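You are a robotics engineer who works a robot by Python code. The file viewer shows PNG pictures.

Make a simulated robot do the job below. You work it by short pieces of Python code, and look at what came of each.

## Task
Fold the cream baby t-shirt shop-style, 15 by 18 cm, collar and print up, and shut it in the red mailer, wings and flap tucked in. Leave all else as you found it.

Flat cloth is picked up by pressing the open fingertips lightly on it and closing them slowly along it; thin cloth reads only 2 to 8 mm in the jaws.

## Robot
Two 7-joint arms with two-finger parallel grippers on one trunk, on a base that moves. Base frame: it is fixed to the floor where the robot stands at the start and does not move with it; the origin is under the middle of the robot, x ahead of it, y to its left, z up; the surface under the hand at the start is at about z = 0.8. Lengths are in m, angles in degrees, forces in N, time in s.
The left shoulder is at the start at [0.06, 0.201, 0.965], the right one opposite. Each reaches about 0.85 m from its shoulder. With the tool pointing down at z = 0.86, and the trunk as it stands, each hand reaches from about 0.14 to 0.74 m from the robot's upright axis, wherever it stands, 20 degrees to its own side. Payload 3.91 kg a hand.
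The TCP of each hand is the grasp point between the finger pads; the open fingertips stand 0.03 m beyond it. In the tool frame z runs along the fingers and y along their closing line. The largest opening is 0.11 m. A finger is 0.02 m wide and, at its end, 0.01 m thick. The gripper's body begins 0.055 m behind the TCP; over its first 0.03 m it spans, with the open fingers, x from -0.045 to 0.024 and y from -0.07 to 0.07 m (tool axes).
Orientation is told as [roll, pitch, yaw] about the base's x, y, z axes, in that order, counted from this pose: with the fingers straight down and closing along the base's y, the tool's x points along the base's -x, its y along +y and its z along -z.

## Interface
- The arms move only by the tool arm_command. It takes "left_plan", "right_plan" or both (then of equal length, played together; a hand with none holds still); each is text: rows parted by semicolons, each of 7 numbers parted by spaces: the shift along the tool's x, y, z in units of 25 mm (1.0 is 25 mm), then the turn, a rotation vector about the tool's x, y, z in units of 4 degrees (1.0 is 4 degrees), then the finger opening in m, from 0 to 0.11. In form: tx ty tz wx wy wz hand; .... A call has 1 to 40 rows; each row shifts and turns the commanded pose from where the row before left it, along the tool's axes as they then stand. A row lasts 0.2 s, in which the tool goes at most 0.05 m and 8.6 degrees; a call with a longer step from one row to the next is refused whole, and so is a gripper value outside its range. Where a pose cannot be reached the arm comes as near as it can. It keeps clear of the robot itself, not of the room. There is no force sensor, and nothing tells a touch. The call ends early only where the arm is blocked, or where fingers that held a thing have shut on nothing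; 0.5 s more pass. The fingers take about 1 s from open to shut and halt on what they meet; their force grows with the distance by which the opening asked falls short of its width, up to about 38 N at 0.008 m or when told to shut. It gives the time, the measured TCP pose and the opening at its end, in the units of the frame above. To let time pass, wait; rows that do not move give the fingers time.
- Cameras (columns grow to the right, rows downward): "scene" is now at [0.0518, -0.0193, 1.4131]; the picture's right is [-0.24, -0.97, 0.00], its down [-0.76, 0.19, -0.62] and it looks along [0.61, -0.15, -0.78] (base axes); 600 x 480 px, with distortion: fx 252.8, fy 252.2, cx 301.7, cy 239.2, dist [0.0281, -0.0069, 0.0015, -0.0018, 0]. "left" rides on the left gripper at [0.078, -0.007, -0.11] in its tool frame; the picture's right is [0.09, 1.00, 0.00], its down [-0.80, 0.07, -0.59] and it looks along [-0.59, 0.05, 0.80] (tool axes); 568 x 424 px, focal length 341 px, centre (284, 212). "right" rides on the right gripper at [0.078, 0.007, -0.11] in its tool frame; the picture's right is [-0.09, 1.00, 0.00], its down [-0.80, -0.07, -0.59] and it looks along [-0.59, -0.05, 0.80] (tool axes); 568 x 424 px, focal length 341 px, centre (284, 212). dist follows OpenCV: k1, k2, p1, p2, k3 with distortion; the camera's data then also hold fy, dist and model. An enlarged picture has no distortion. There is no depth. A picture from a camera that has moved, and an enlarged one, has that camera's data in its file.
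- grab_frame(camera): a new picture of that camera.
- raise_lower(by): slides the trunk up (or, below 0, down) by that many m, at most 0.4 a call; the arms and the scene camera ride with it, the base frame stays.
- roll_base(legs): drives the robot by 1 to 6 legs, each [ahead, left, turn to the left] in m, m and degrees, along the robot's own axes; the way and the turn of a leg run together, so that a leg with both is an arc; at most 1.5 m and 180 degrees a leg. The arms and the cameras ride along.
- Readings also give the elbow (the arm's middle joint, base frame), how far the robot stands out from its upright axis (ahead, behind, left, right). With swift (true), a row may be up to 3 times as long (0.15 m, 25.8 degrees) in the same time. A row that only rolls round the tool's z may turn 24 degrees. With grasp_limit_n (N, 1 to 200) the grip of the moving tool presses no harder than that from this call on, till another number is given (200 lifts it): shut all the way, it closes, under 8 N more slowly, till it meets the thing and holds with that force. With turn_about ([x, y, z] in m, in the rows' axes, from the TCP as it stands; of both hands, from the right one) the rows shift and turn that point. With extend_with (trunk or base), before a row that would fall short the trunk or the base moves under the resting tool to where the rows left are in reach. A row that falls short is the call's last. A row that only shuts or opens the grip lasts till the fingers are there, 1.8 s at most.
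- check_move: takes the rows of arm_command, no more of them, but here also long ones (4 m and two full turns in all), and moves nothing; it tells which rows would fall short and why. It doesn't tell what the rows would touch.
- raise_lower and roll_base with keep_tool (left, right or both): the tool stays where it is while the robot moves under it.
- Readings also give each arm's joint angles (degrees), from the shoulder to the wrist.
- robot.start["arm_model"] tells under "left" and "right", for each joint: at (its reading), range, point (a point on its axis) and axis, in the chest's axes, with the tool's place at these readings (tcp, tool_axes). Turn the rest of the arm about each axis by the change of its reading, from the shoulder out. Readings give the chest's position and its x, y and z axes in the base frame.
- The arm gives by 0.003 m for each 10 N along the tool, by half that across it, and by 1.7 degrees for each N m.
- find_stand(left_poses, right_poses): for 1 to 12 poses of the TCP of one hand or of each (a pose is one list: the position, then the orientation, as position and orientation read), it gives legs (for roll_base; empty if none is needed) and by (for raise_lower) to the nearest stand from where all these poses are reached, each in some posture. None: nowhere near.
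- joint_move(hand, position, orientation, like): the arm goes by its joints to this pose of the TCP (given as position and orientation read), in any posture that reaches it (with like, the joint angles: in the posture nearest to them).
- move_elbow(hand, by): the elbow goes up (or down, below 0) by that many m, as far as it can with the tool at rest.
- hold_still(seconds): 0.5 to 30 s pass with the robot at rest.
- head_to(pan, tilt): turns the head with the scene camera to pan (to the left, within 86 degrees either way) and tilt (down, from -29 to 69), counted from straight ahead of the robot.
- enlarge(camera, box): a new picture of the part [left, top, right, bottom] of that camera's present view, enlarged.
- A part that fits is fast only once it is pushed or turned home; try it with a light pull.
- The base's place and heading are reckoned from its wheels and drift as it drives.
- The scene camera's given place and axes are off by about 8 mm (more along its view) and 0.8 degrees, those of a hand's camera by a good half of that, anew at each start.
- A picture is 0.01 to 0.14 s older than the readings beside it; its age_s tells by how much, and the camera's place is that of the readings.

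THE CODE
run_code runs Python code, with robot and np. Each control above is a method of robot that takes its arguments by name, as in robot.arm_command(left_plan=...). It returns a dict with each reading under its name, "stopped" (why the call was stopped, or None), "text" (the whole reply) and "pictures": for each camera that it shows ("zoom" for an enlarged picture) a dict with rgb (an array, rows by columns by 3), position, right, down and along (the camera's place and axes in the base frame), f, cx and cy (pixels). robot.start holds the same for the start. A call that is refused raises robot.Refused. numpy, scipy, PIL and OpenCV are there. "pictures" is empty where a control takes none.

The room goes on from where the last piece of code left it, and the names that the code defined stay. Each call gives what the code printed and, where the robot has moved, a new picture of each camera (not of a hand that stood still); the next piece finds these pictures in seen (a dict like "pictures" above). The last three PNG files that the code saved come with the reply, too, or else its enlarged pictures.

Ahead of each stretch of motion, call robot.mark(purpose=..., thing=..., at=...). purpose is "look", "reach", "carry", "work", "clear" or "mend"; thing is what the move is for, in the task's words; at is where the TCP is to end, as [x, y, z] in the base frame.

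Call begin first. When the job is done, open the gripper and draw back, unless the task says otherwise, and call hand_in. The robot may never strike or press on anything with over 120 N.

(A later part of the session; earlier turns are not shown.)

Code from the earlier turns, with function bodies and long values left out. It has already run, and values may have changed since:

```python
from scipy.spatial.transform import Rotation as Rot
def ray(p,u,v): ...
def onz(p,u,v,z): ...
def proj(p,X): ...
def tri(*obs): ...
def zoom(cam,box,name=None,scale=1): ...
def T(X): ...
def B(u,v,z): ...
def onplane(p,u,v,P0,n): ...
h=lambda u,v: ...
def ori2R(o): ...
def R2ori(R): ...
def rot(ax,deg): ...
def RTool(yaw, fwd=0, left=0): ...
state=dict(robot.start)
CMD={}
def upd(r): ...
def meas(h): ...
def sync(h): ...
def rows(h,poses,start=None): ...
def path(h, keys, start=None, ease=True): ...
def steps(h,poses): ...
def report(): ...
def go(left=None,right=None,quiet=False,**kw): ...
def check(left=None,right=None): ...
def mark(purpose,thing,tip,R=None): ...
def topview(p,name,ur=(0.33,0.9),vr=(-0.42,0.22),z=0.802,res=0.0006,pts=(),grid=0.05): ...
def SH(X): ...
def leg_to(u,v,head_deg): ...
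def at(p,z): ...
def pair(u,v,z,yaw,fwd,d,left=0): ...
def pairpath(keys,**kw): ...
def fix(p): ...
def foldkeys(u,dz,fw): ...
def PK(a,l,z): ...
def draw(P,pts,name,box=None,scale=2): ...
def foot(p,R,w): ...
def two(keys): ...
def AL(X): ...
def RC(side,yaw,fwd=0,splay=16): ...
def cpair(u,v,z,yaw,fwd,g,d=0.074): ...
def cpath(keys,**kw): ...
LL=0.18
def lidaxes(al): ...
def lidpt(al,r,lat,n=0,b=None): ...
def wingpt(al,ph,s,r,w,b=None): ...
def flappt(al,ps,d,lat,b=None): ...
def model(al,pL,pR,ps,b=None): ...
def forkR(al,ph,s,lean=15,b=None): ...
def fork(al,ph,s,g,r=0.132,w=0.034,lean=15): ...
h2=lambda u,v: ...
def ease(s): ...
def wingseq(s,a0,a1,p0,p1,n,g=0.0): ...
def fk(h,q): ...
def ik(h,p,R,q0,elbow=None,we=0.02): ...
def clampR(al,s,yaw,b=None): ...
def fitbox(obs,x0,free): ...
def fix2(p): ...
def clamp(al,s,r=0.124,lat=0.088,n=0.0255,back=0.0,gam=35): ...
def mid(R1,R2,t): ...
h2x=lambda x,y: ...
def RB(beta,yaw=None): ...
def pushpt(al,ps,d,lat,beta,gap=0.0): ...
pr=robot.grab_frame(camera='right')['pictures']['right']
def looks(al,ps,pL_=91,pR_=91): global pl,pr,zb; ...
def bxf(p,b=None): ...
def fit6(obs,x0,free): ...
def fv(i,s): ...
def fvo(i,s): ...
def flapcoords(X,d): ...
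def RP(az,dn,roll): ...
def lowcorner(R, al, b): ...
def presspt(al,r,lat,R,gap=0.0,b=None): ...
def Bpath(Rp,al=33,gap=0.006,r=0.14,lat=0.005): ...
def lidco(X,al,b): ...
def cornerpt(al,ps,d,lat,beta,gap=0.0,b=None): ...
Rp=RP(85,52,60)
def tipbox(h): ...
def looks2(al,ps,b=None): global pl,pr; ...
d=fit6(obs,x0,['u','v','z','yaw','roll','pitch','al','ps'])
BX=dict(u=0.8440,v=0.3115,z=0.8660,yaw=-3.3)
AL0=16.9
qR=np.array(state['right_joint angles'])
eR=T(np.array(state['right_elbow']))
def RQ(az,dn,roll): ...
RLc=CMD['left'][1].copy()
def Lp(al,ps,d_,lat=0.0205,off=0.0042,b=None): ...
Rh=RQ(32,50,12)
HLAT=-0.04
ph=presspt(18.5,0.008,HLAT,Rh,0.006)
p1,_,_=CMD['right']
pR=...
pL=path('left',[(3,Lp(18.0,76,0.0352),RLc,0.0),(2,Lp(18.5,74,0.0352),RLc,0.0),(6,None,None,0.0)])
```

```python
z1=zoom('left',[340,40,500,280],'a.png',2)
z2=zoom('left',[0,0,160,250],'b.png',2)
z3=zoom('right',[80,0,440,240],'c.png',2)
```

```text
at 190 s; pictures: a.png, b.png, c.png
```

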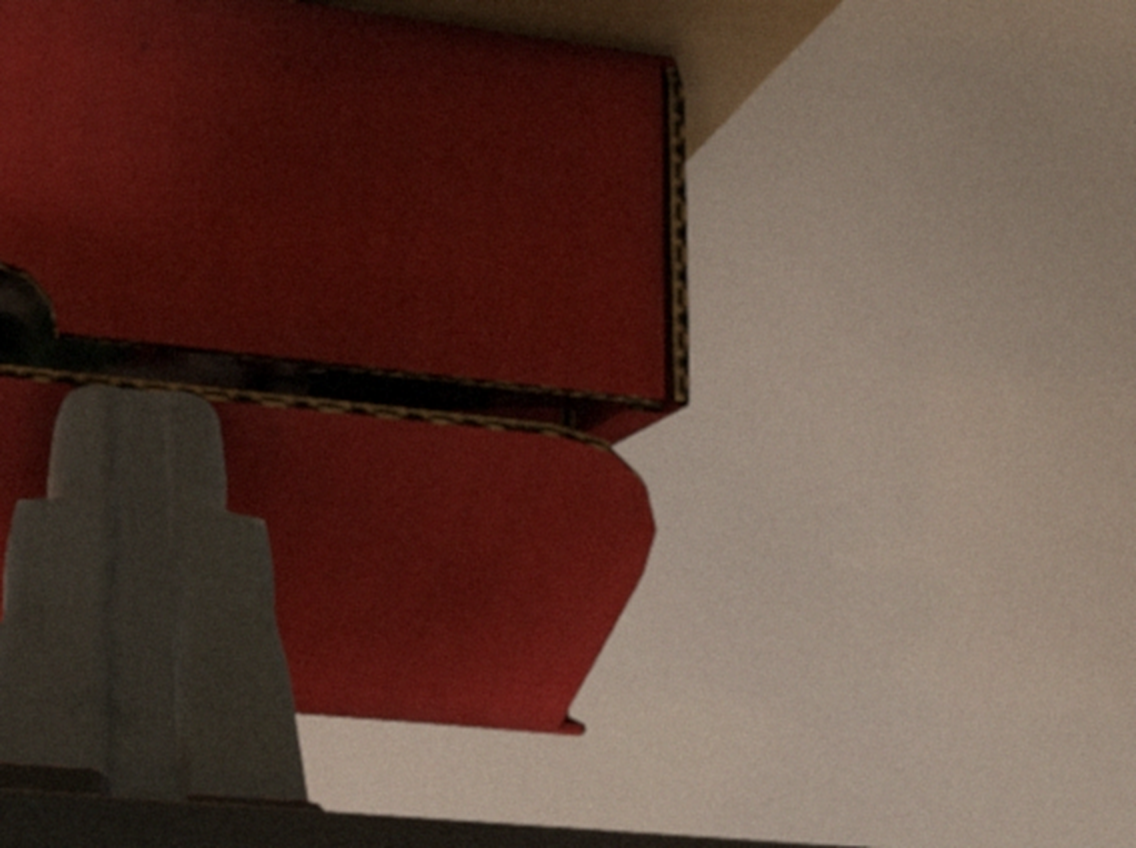

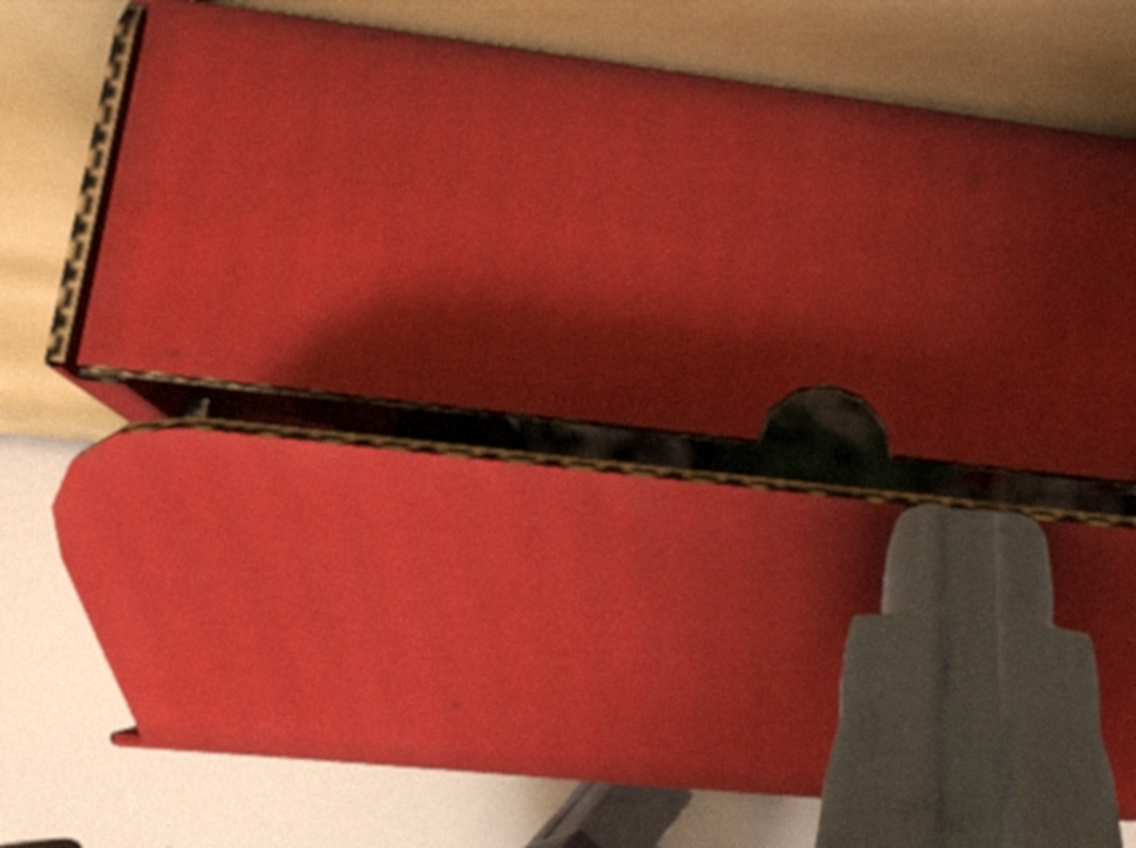

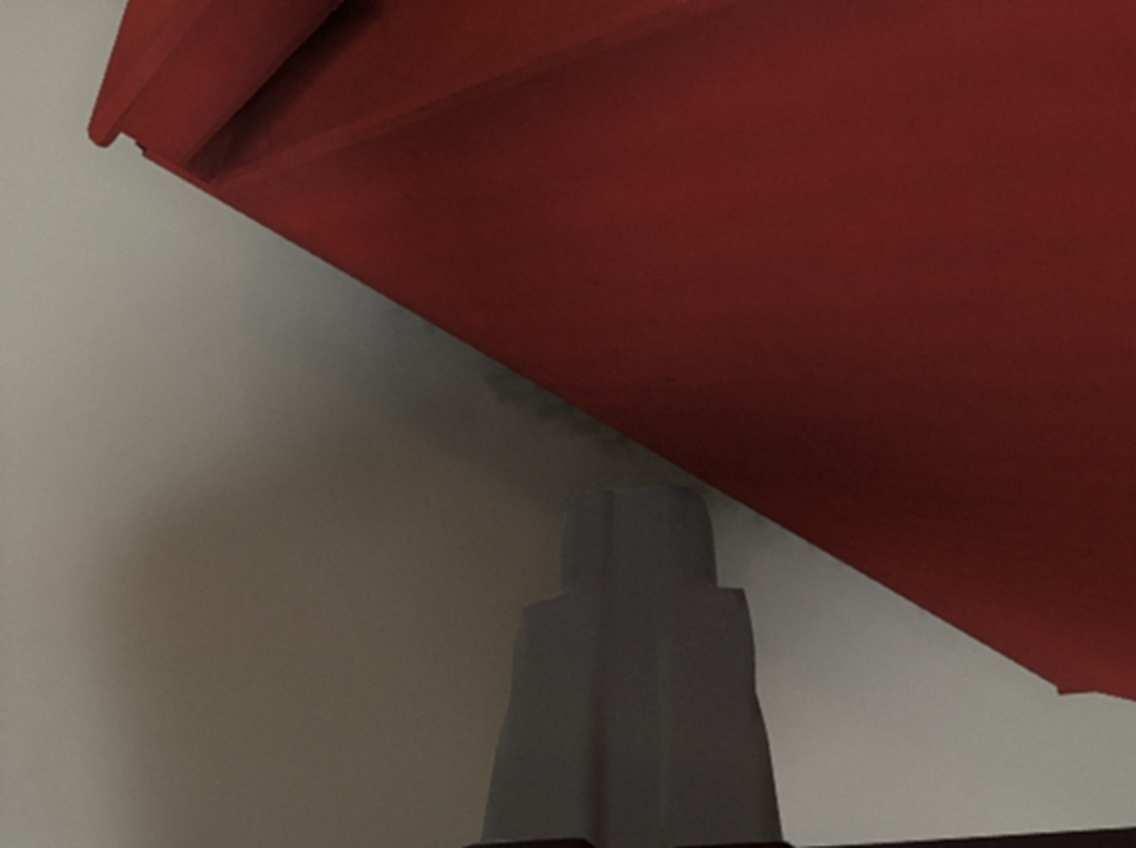

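```python
obs=[(z1,lambda d,b:lidpt(d['al'],LL,0.1065,0,b),h2x(583,728)),(z2,lambda d,b:lidpt(d['al'],LL,-0.1065,0,b),h2x(113,738))]
for i,xy in enumerate([(641,578),(656,528),(645,485),(607,449),(545,432)]): obs.append((z1,fvo(i,1),h2x(*xy)))
for i,xy in enumerate([(63,560),(52,507),(72,462),(122,434),(198,428)]): obs.append((z2,fvo(i,-1),h2x(*xy)))
obs+=[(z1,lambda d,b:bxf((-0.185,0.117,-0.003),b),h2x(688,404)),(z1,lambda d,b:bxf((-0.185,0.1125,-0.0676),b),h2x(672,57)),(z2,lambda d,b:bxf((-0.185,-0.117,-0.003),b),h2x(47,362)),(z2,lambda d,b:bxf((-0.185,-0.1125,-0.0676),b),h2x(146,2)),
 (z3,lambda d,b:bxf((0.003,0.116,-0.002),b),h2x(1059,692)),(z3,lambda d,b:bxf((0.003,-0.116,-0.002),b),h2x(97,143)),(z3,lambda d,b:bxf((0.0,-0.106,0.0),b),h2x(213,180))]
x0=dict(d,ps=65,al=17,u=0.851)
d=fit6(obs,x0,['u','v','z','yaw','roll','pitch','al','ps'])
p,R=meas('left')
print('crease',lidpt(d['al'],LL,0.021,0,d),'rim',bxf((-0.185,0.021,-0.003),d),'flap tip',flappt(d['al'],d['ps'],0.0548,0.021,d))
for s in(1,-1): print(flapcoords(p+s*0.01*R[:,0],d))
p,R=meas('right'); print(lidco(p+lowcorner(R,18,BX),d['al'],d))
for c in [(0,0.117,-0.0676),(0,-0.117,-0.0676),(-0.185,0.117,-0.0676),(-0.185,-0.117,-0.0676)]: print(bxf(c,d))
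print(CMD['right'][1].round(3))
```

```text
{'u': 0.8532, 'v': 0.3083, 'z': 0.8669, 'yaw': -4.0967, 'al': 16.2704, 'ps': 58.7525, 'roll': 0.4968, 'pitch': -0.0189, 'R': 0.0216, 'fl': 0.0548, 'fw': 0.1005, 'pL': 89.8142, 'pR': 88.3338} [ 1.9  0.5 -2.4 -0.6 -0.1 -0.4 -0.6  0.2 -0.7  0.1 -0.1  0.5  1.2  0.6
  0.2 -0.3  0.7 -0.2  0.8 -0.1  0.2 -0.1 -1.4  0.1  0.5  1.1 -1.9 -0.7
 -0.6  1.3  1.7 -1.2 -0.2 -1.9  1.4 -0.6 -1.2  1.9]
crease [0.6823 0.3411 0.9175] rim [0.6701 0.3425 0.864 ] flap tip [0.642  0.3443 0.8804]
[0.0561 0.0202 0.0066]
[0.0361 0.0212 0.0072]
[ 0.0173 -0.0375 -0.0061]
[0.8616 0.4256 0.8003]
[0.8449 0.1922 0.7983]
[0.677  0.4388 0.8003]
[0.6603 0.2054 0.7982]
[[-0.474 -0.692  0.545]
 [-0.629  0.699  0.341]
 [-0.617 -0.181 -0.766]]
at 190 s; pictures: none, as the robot has not moved
```

```python
BX=dict(u=0.8538,v=0.3083,z=0.8652,yaw=-4.1); AL0=16.25
print(lidpt(AL0,LL,0.021,0))
p1=CMD['right'][0]; e_=lidpt(AL0,1,0,0)-lidpt(AL0,0,0,0)
pa=p1-0.0128*e_
pb=pa+[0,0,-0.0066]
pR=path('right',[(2,pa+[-0.001,0,0.0005],Rh,0.0),(3,pb,Rh,0.0)])
RLc=RB(46,-4.1)
print(CMD['left'][0],Lp(AL0,58.8,0.0361,off=0.0069))
pL=path('left',[(5,Lp(AL0,58.8,0.040,off=0.0065),RLc,0.0)])
print(pb,pL[-1][0])
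check(left=pL,right=pR)
mark('work','red mailer',pb,Rh)
go(left=pL,right=pR)
looks2(AL0,58.8)
```

```text
[0.6829 0.3416 0.9156]
[0.6442 0.3432 0.8895] [0.6445 0.3439 0.8893]
[0.8583 0.2707 0.8722] [0.6419 0.344  0.8864]
L (5, np.float64(0.0013), np.float64(0.98))
R (5, np.float64(0.0061), np.float64(0.0))
every row is in reach
t 191.8
left tip [0.6417 0.3448 0.8878] err [-0.0002  0.0007  0.0014] rot err [ 0.1 -0.2  0.2] grip 0.0 q [-35.1, 56.3, -18.1, 106.8, 46.1, -23.2, -31.3] elbow [0.35 0.43 1.34]
right tip [0.8581 0.271  0.8742] err [-0.0003  0.0002  0.002 ] rot err [-0.   0.1 -0. ] grip 0.0 q [-23.7, 90.6, -70.8, 40.1, -88.9, -46.9, 102.8] elbow [0.43 0.24 1.15]
at 192 s; pictures: scene, right, left, b.png, c.png
```

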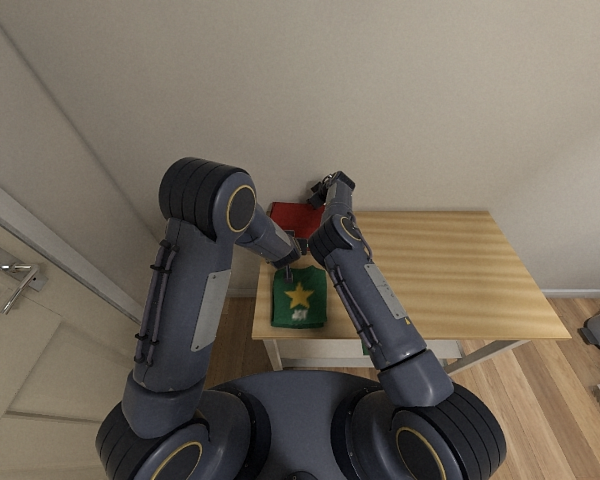

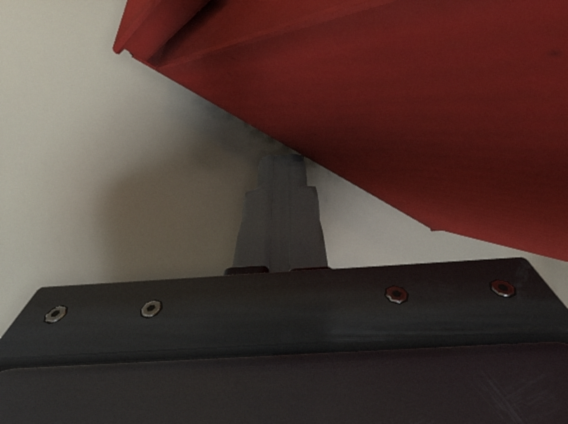

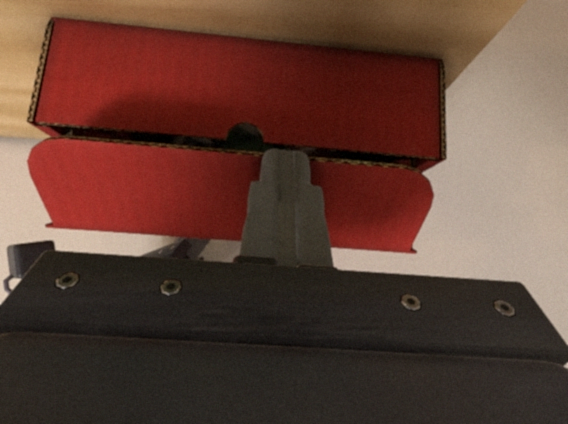

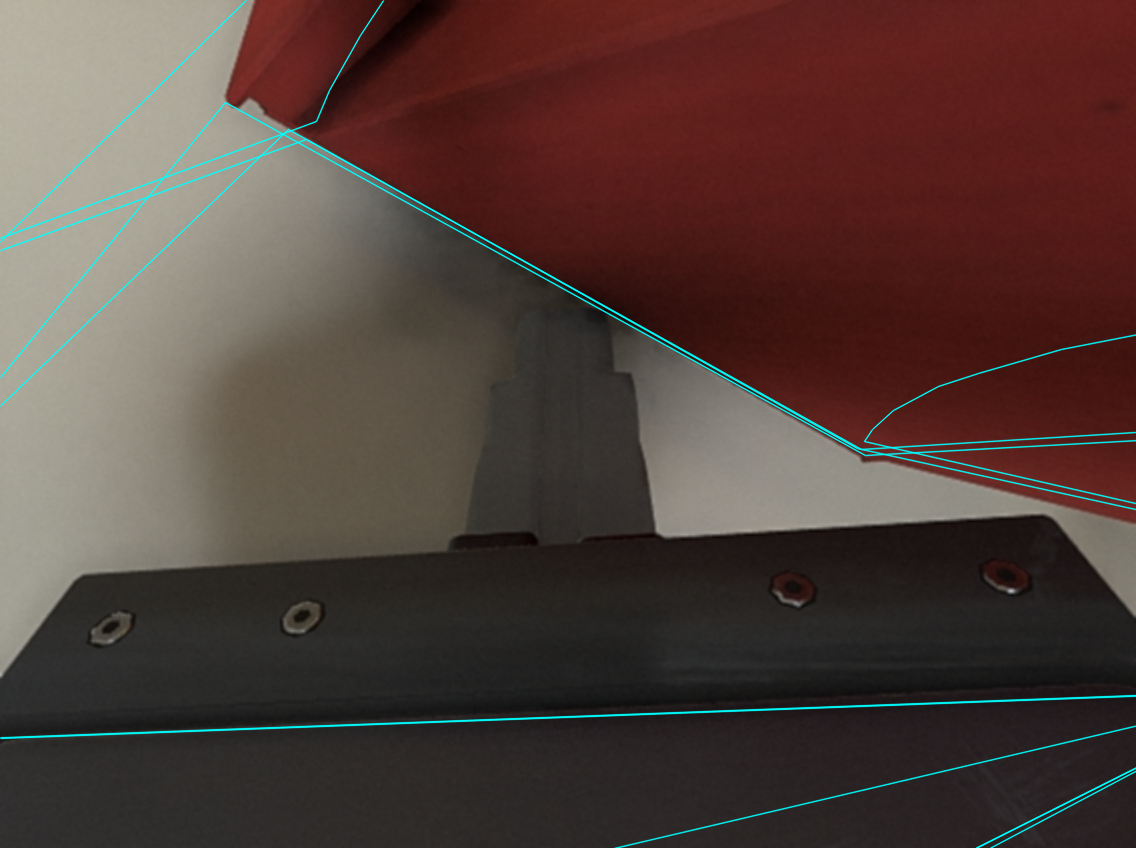

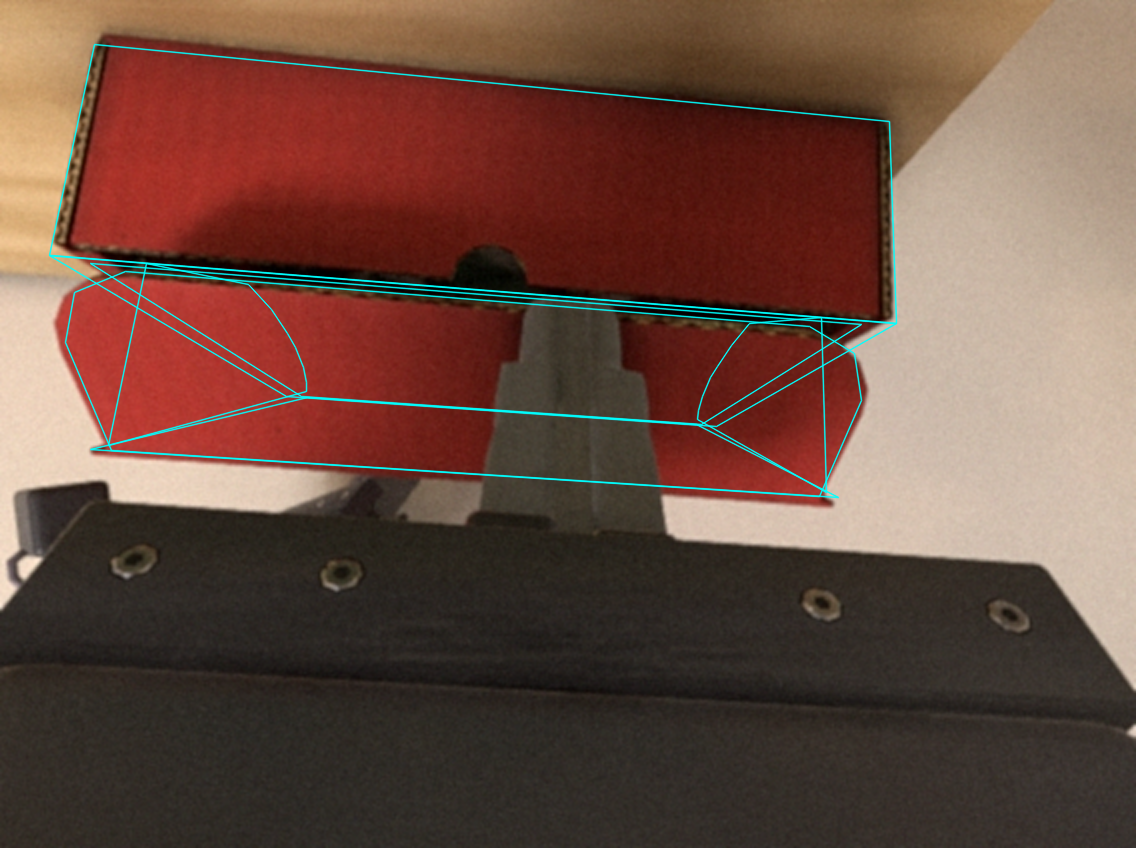

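```python
z3=zoom('right',[240,115,350,200],'c0.png',2)
p,R=meas('right')
draw(z3,[[lidpt(AL0,r_,l_,-0.0015,dict(d)) for r_,l_ in[(0,-0.1),(0,0.1),(0.01,0.1),(0.01,-0.1)]]]+[[p+x*R[:,0]+y*R[:,1] for x,y in[(-.01,-.01),(.01,-.01),(.01,.01),(-.01,.01)]]],'c.png')
print(lidco(p+lowcorner(R,18,BX),d['al'],d))
```

```text
[ 0.0022 -0.0373 -0.0003]
at 192 s; pictures: c0.png, c.png
```

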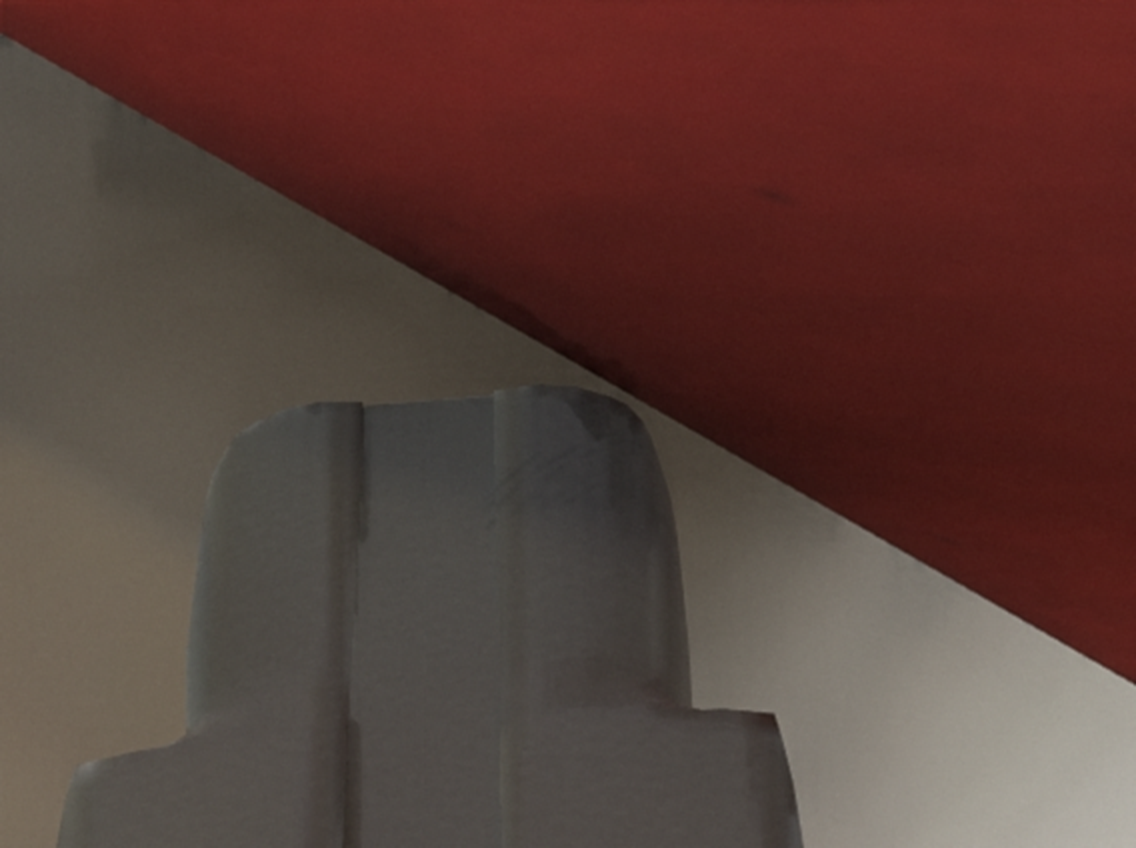

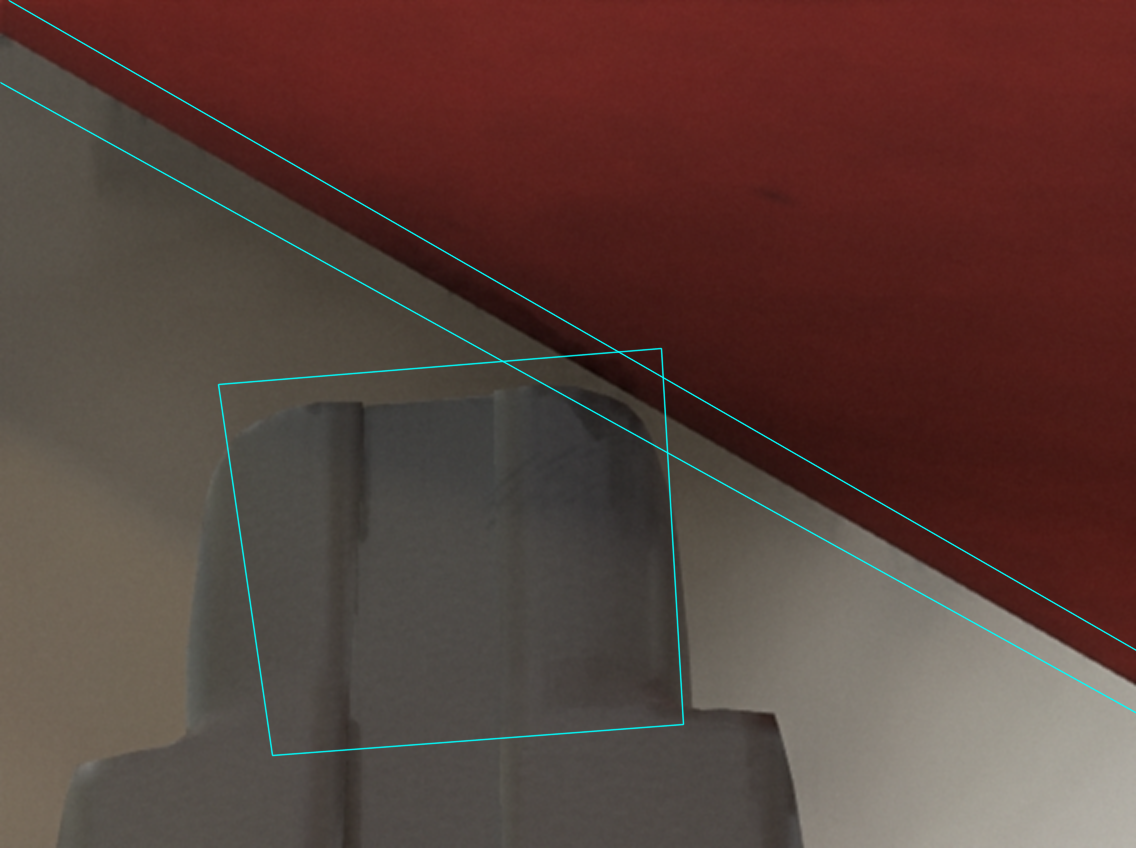

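```python
p1=CMD['right'][0]
pb=p1+[-0.004,0.0003,-0.0035]
pR=path('right',[(1,p1+[-0.003,0.0002,0],Rh,0.0),(2,pb,Rh,0.0)])
mark('work','red mailer',pb,Rh)
go(right=pR)
looks2(AL0,58.8)
```

```text
t 192.6
left tip [0.6414 0.3448 0.8882] err [-0.0005  0.0008  0.0018] rot err [ 0.1 -0.2  0.2] grip 0.0 q [-35.2, 56.3, -18.2, 106.8, 46.2, -23.1, -31.3] elbow [0.35 0.43 1.34]
right tip [0.855  0.2711 0.8736] err [0.0007 0.     0.005 ] rot err [ 0.1 -0.3  0. ] grip 0.0 q [-24.5, 90.3, -70.1, 42.0, -88.0, -46.3, 101.0] elbow [0.43 0.25 1.15]
at 193 s; pictures: scene, right, b.png, c.png
```

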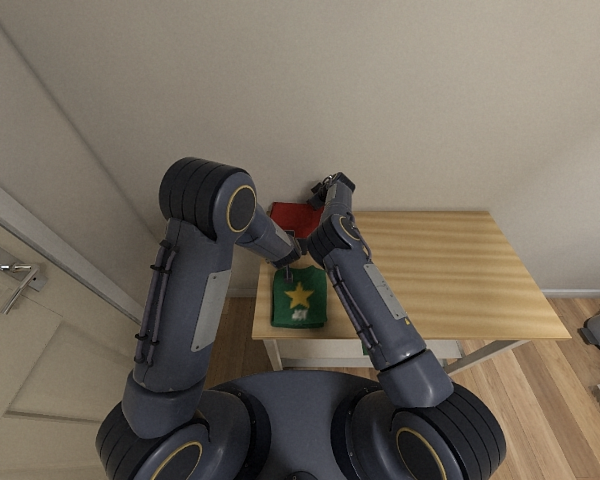

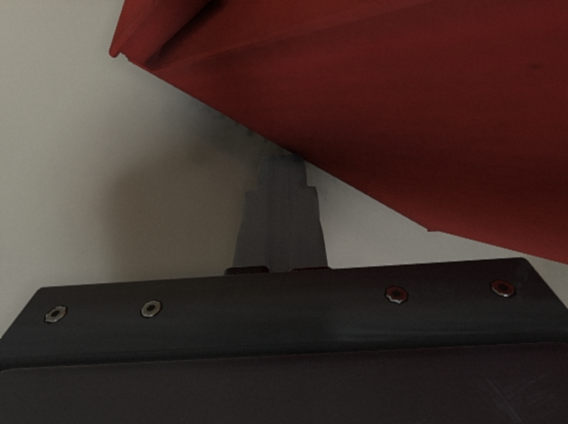

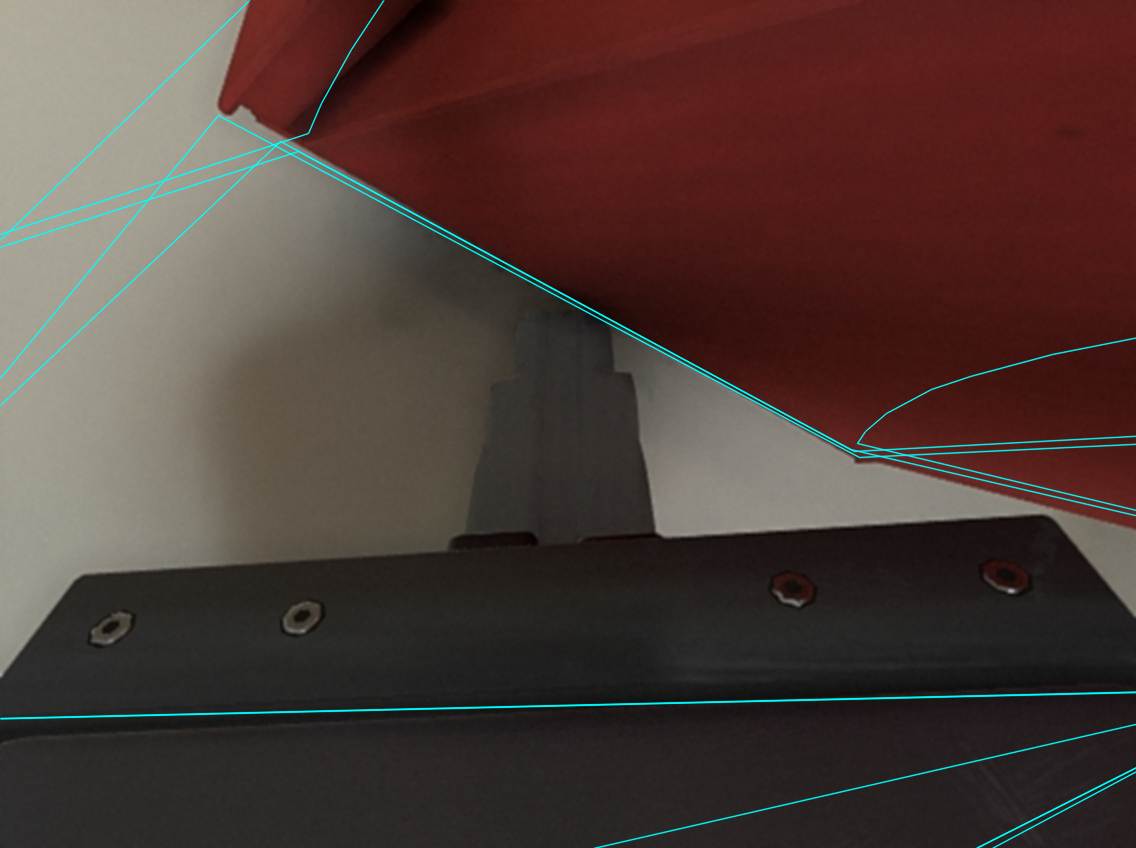

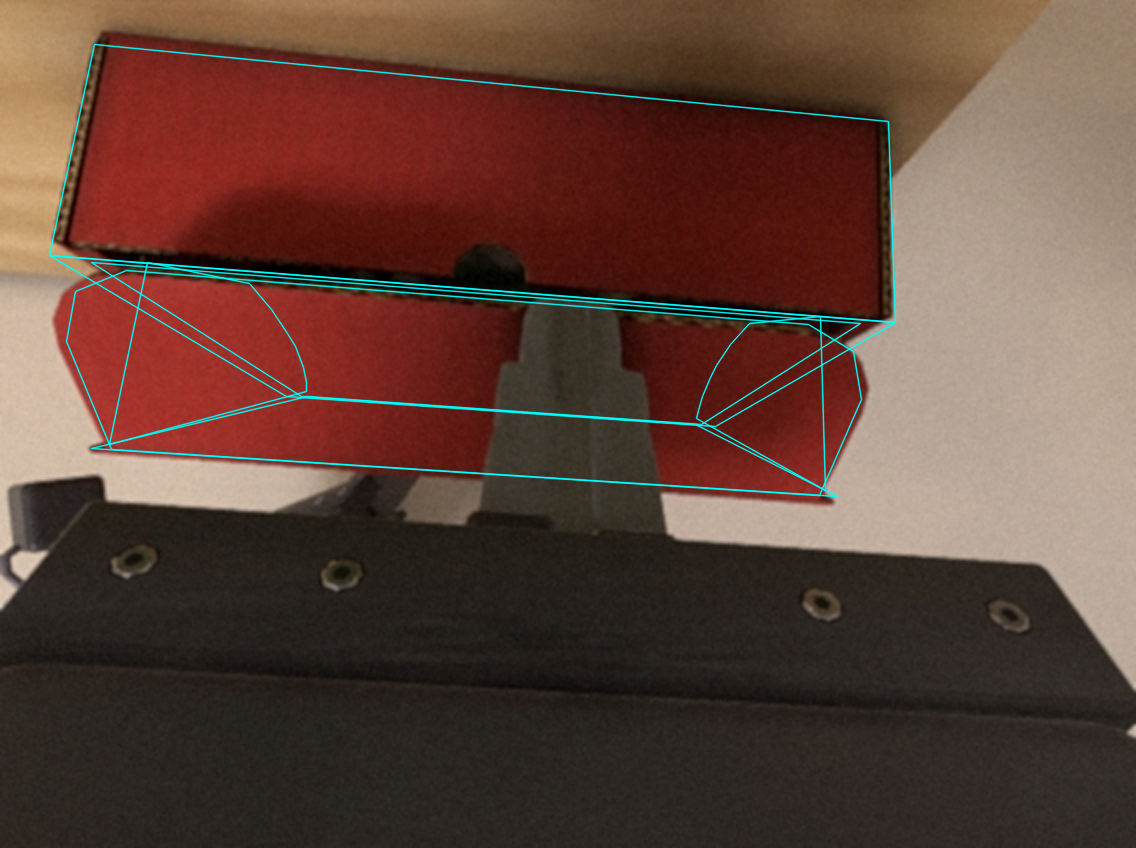

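```python
keys=[(2,Lp(16.25,66,0.040),RLc,0.0),(2,Lp(17.2,76,0.040),RLc,0.0),(4,Lp(19.5,90,0.040),RLc,0.0)]
pL=path('left',keys); print([l[0].round(4).tolist() for l in pL])
mark('work','mailer flap',pL[-1][0],RLc)
go(left=pL)
looks2(19.5,90)
z1=zoom('left',[340,40,500,300],'a.png',2)
```

```text
[[0.6437, 0.3439, 0.8839], [0.6467, 0.3437, 0.8808], [0.6495, 0.3435, 0.8799], [0.6523, 0.3433, 0.8794], [0.6552, 0.3431, 0.8798], [0.6582, 0.3429, 0.8807], [0.6606, 0.3427, 0.8816], [0.6616, 0.3426, 0.882]]
t 194.4
left tip [0.659  0.3437 0.8831] err [-0.0025  0.001   0.0011] rot err [ 0.1 -0.   0.2] grip 0.0 q [-34.8, 58.4, -19.5, 102.8, 47.4, -20.5, -32.5] elbow [0.36 0.42 1.33]
right tip [0.8549 0.2711 0.8737] err [0.0006 0.     0.005 ] rot err [ 0.1 -0.4 -0. ] grip 0.0 q [-24.5, 90.3, -70.1, 42.1, -87.9, -46.1, 100.9] elbow [0.43 0.24 1.15]
at 194 s; pictures: scene, left, b.png, c.png, a.png
```

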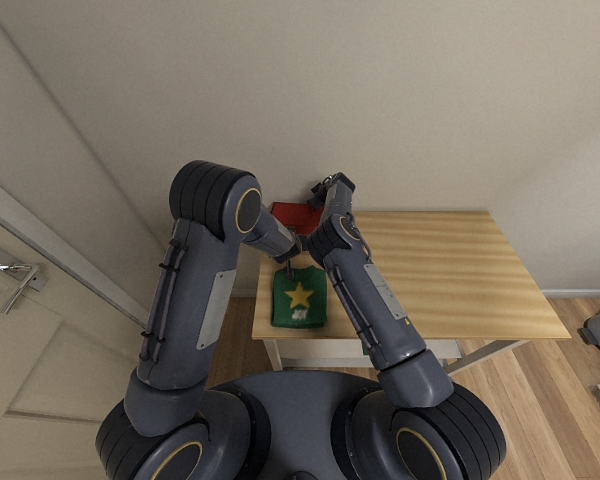

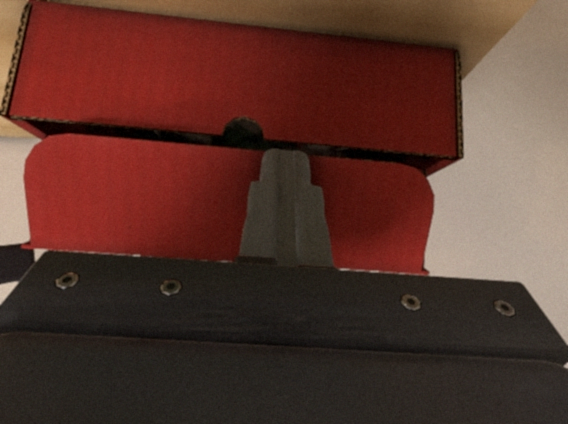

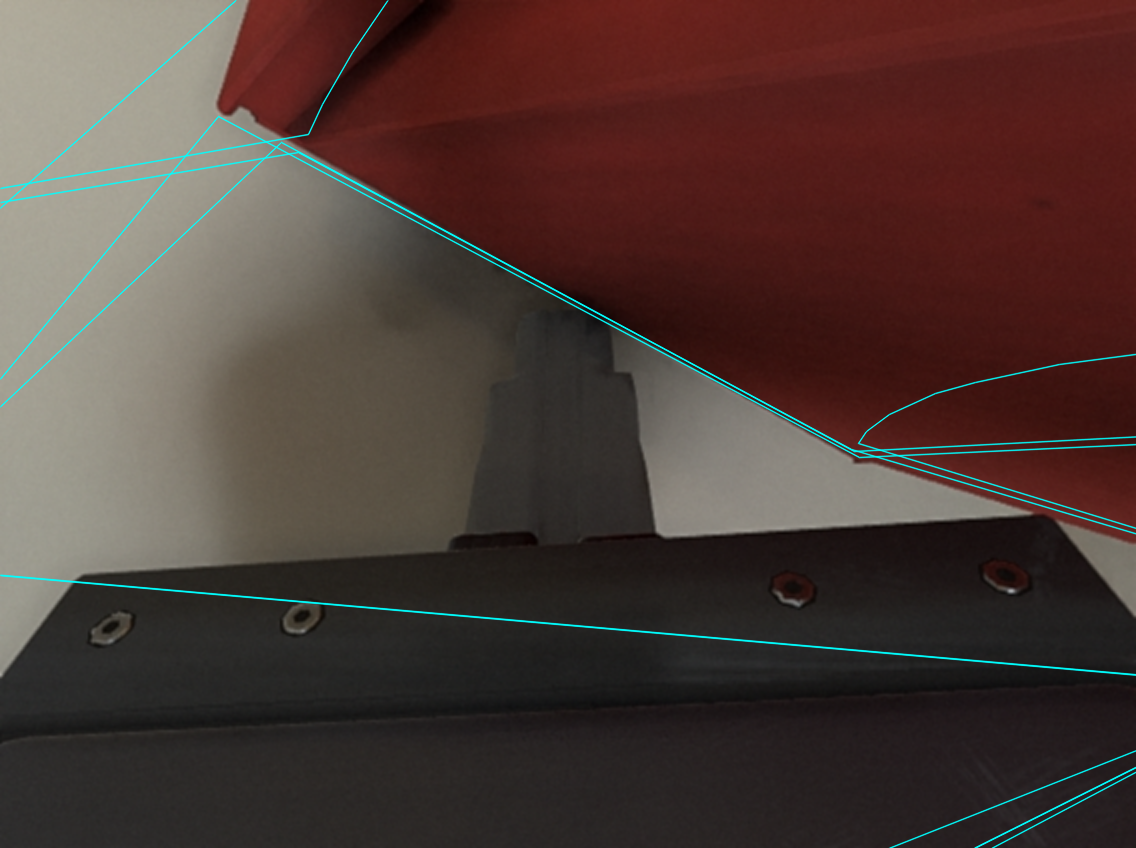

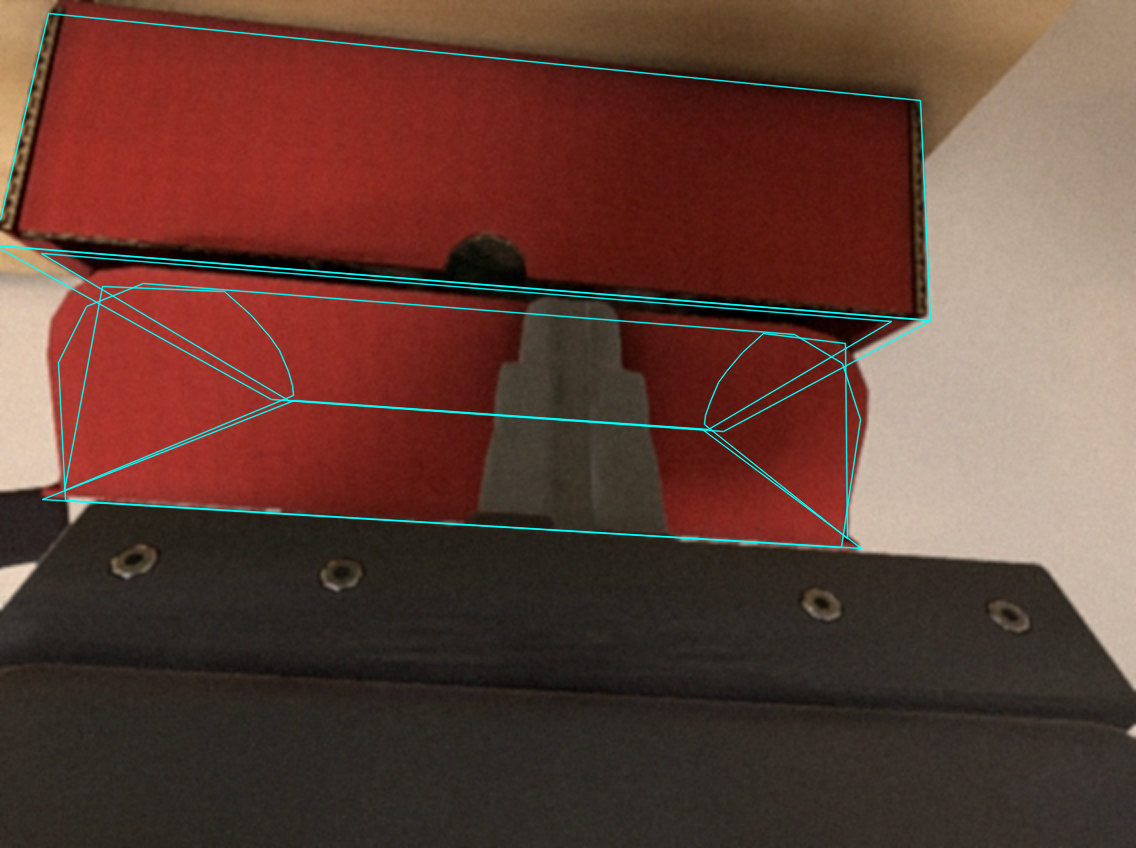

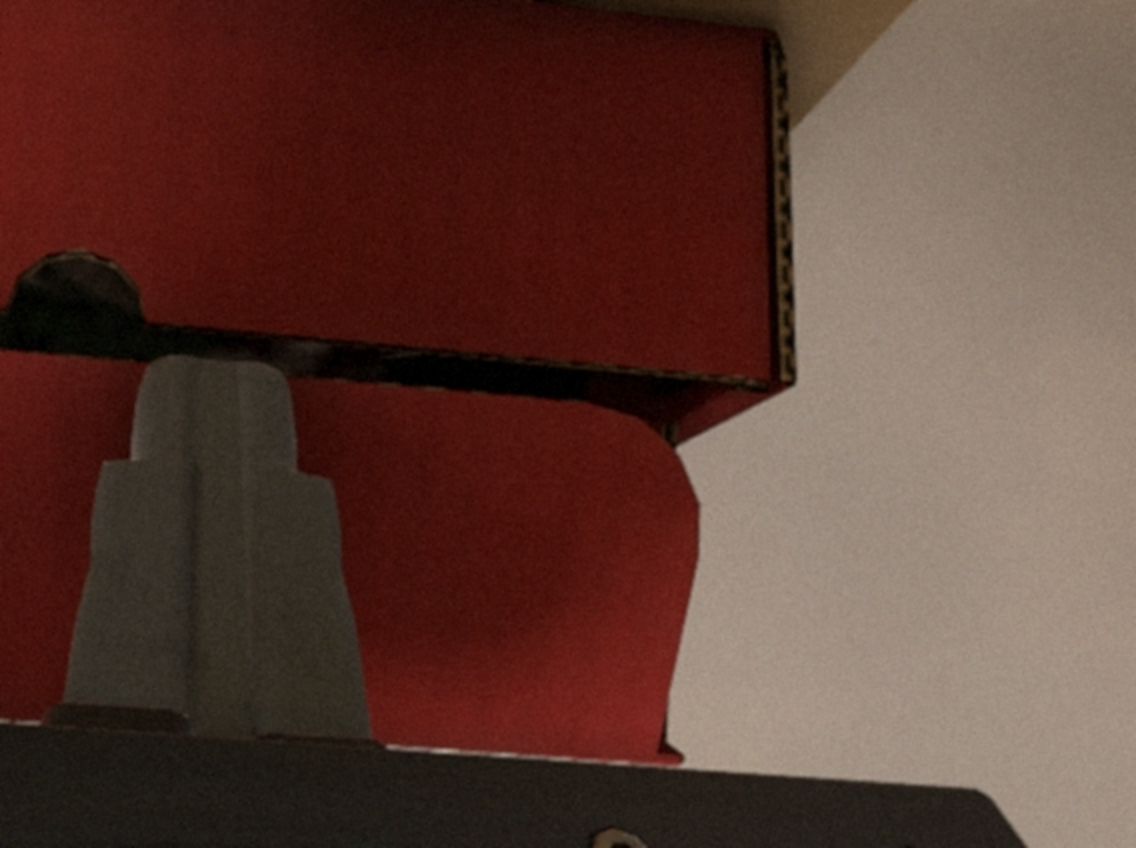

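```python
z2=zoom('left',[0,0,160,260],'b.png',2)
```

```text
at 194 s; pictures: b.png
```

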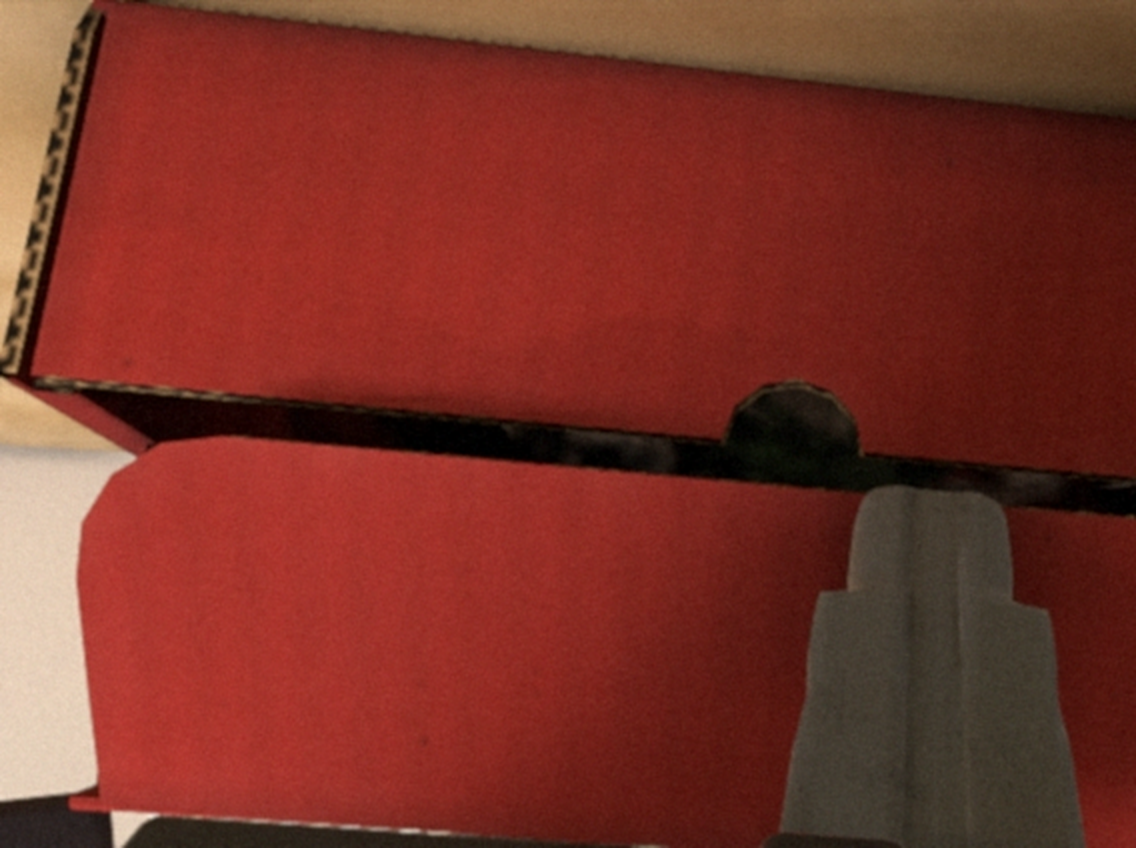

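```python
obs=[(z1,lambda d,b:lidpt(d['al'],LL,0.1065,0,b),h2x(682,759)),(z2,lambda d,b:lidpt(d['al'],LL,-0.1065,0,b),h2x(71,803))]
for i,xy in enumerate([(698,555),(699,503),(680,453),(641,417),(588,402)]): obs.append((z1,fvo(i,1),h2x(*xy)))
for i,xy in enumerate([(77,582),(82,524),(110,474),(160,444),(228,436)]): obs.append((z2,fvo(i,-1),h2x(*xy)))
obs+=[(z1,lambda d,b:bxf((-0.185,0.117,-0.003),b),h2x(795,384)),(z1,lambda d,b:bxf((-0.185,0.1125,-0.0676),b),h2x(772,31)),(z2,lambda d,b:bxf((-0.185,-0.117,-0.003),b),h2x(-2,373)),(z2,lambda d,b:bxf((-0.185,-0.1125,-0.0676),b),h2x(105,0)),
 (pr,lambda d,b:bxf((0.003,0.116,-0.002),b),h2x(855,461)),(pr,lambda d,b:bxf((0.003,-0.116,-0.002),b),h2x(224,111)),(pr,lambda d,b:bxf((0.0,-0.106,0.0),b),h2x(303,138))]
d=fit6(obs,dict(d,ps=86,al=19),['u','v','z','yaw','roll','pitch','al','ps'])
def boxco(X,b):
    o=bxf((0,0,0),b); return np.array([(X-o)@(bxf(a,b)-o) for a in np.eye(3)])
p,R=meas('left')
print('crease',lidpt(d['al'],LL,0.021,0,d),'rim',bxf((-0.185,0.021,-0.003),d),'flap tip',boxco(flappt(d['al'],d['ps'],0.0548,0.021,d),d))
for s in(1,-1): print(flapcoords(p+s*0.01*R[:,0],d),boxco(p+s*0.01*R[:,0],d))
```

```text
{'u': 0.8528, 'v': 0.3075, 'z': 0.8665, 'yaw': -4.5836, 'al': 18.2207, 'ps': 86.2608, 'roll': 0.4879, 'pitch': 0.0692, 'R': 0.0216, 'fl': 0.0548, 'fw': 0.1005, 'pL': 89.8142, 'pR': 88.3338} [ 2.2 -0.7 -2.8 -2.4  0.4  0.5  0.1  0.3 -0.2  0.7 -0.3  0.9  0.   0.8
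 -0.3 -0.6  0.2 -0.3  0.7  0.3  0.6  0.5 -0.8  0.7  0.6  0.8 -1.5 -1.3
 -0.4  1.1  1.3 -0.2 -0.7 -2.   1.3 -0.4 -1.   1.7]
crease [0.6841 0.3416 0.9232] rim [0.6701 0.3433 0.8639] flap tip [-0.1915  0.021   0.0055]
[0.0557 0.0205 0.0123] [-0.2033  0.0205  0.0092]
[0.0374 0.0208 0.0042] [-0.1889  0.0208  0.0232]
at 194 s; pictures: none, as the robot has not moved
```

```python
p0=CMD['left'][0]; ex=rot([0,0,1],-4.5)@np.array([1.,0,0])
pL=path('left',[(4,p0+0.0112*ex+[0,0,-0.0018],RLc,0.0)])
mark('work','mailer flap',pL[-1][0],RLc)
go(left=pL)
looks2(18.5,101,d)
z1=zoom('left',[340,40,500,300],'a.png',2)
z2=zoom('left',[0,0,160,260],'b.png',2)
```

```text
t 195.7
left tip [0.6698 0.3425 0.8812] err [-0.003   0.0008  0.0009] rot err [0.1 0.1 0.2] grip 0.0 q [-34.7, 59.6, -20.4, 100.4, 48.1, -18.8, -33.2] elbow [0.36 0.42 1.32]
right tip [0.8551 0.271  0.8737] err [ 0.0007 -0.0001  0.005 ] rot err [ 0.1 -0.4 -0. ] grip 0.0 q [-24.5, 90.4, -70.1, 42.1, -87.9, -46.1, 100.9] elbow [0.43 0.25 1.15]
at 196 s; pictures: scene, left, c.png, a.png, b.png
```

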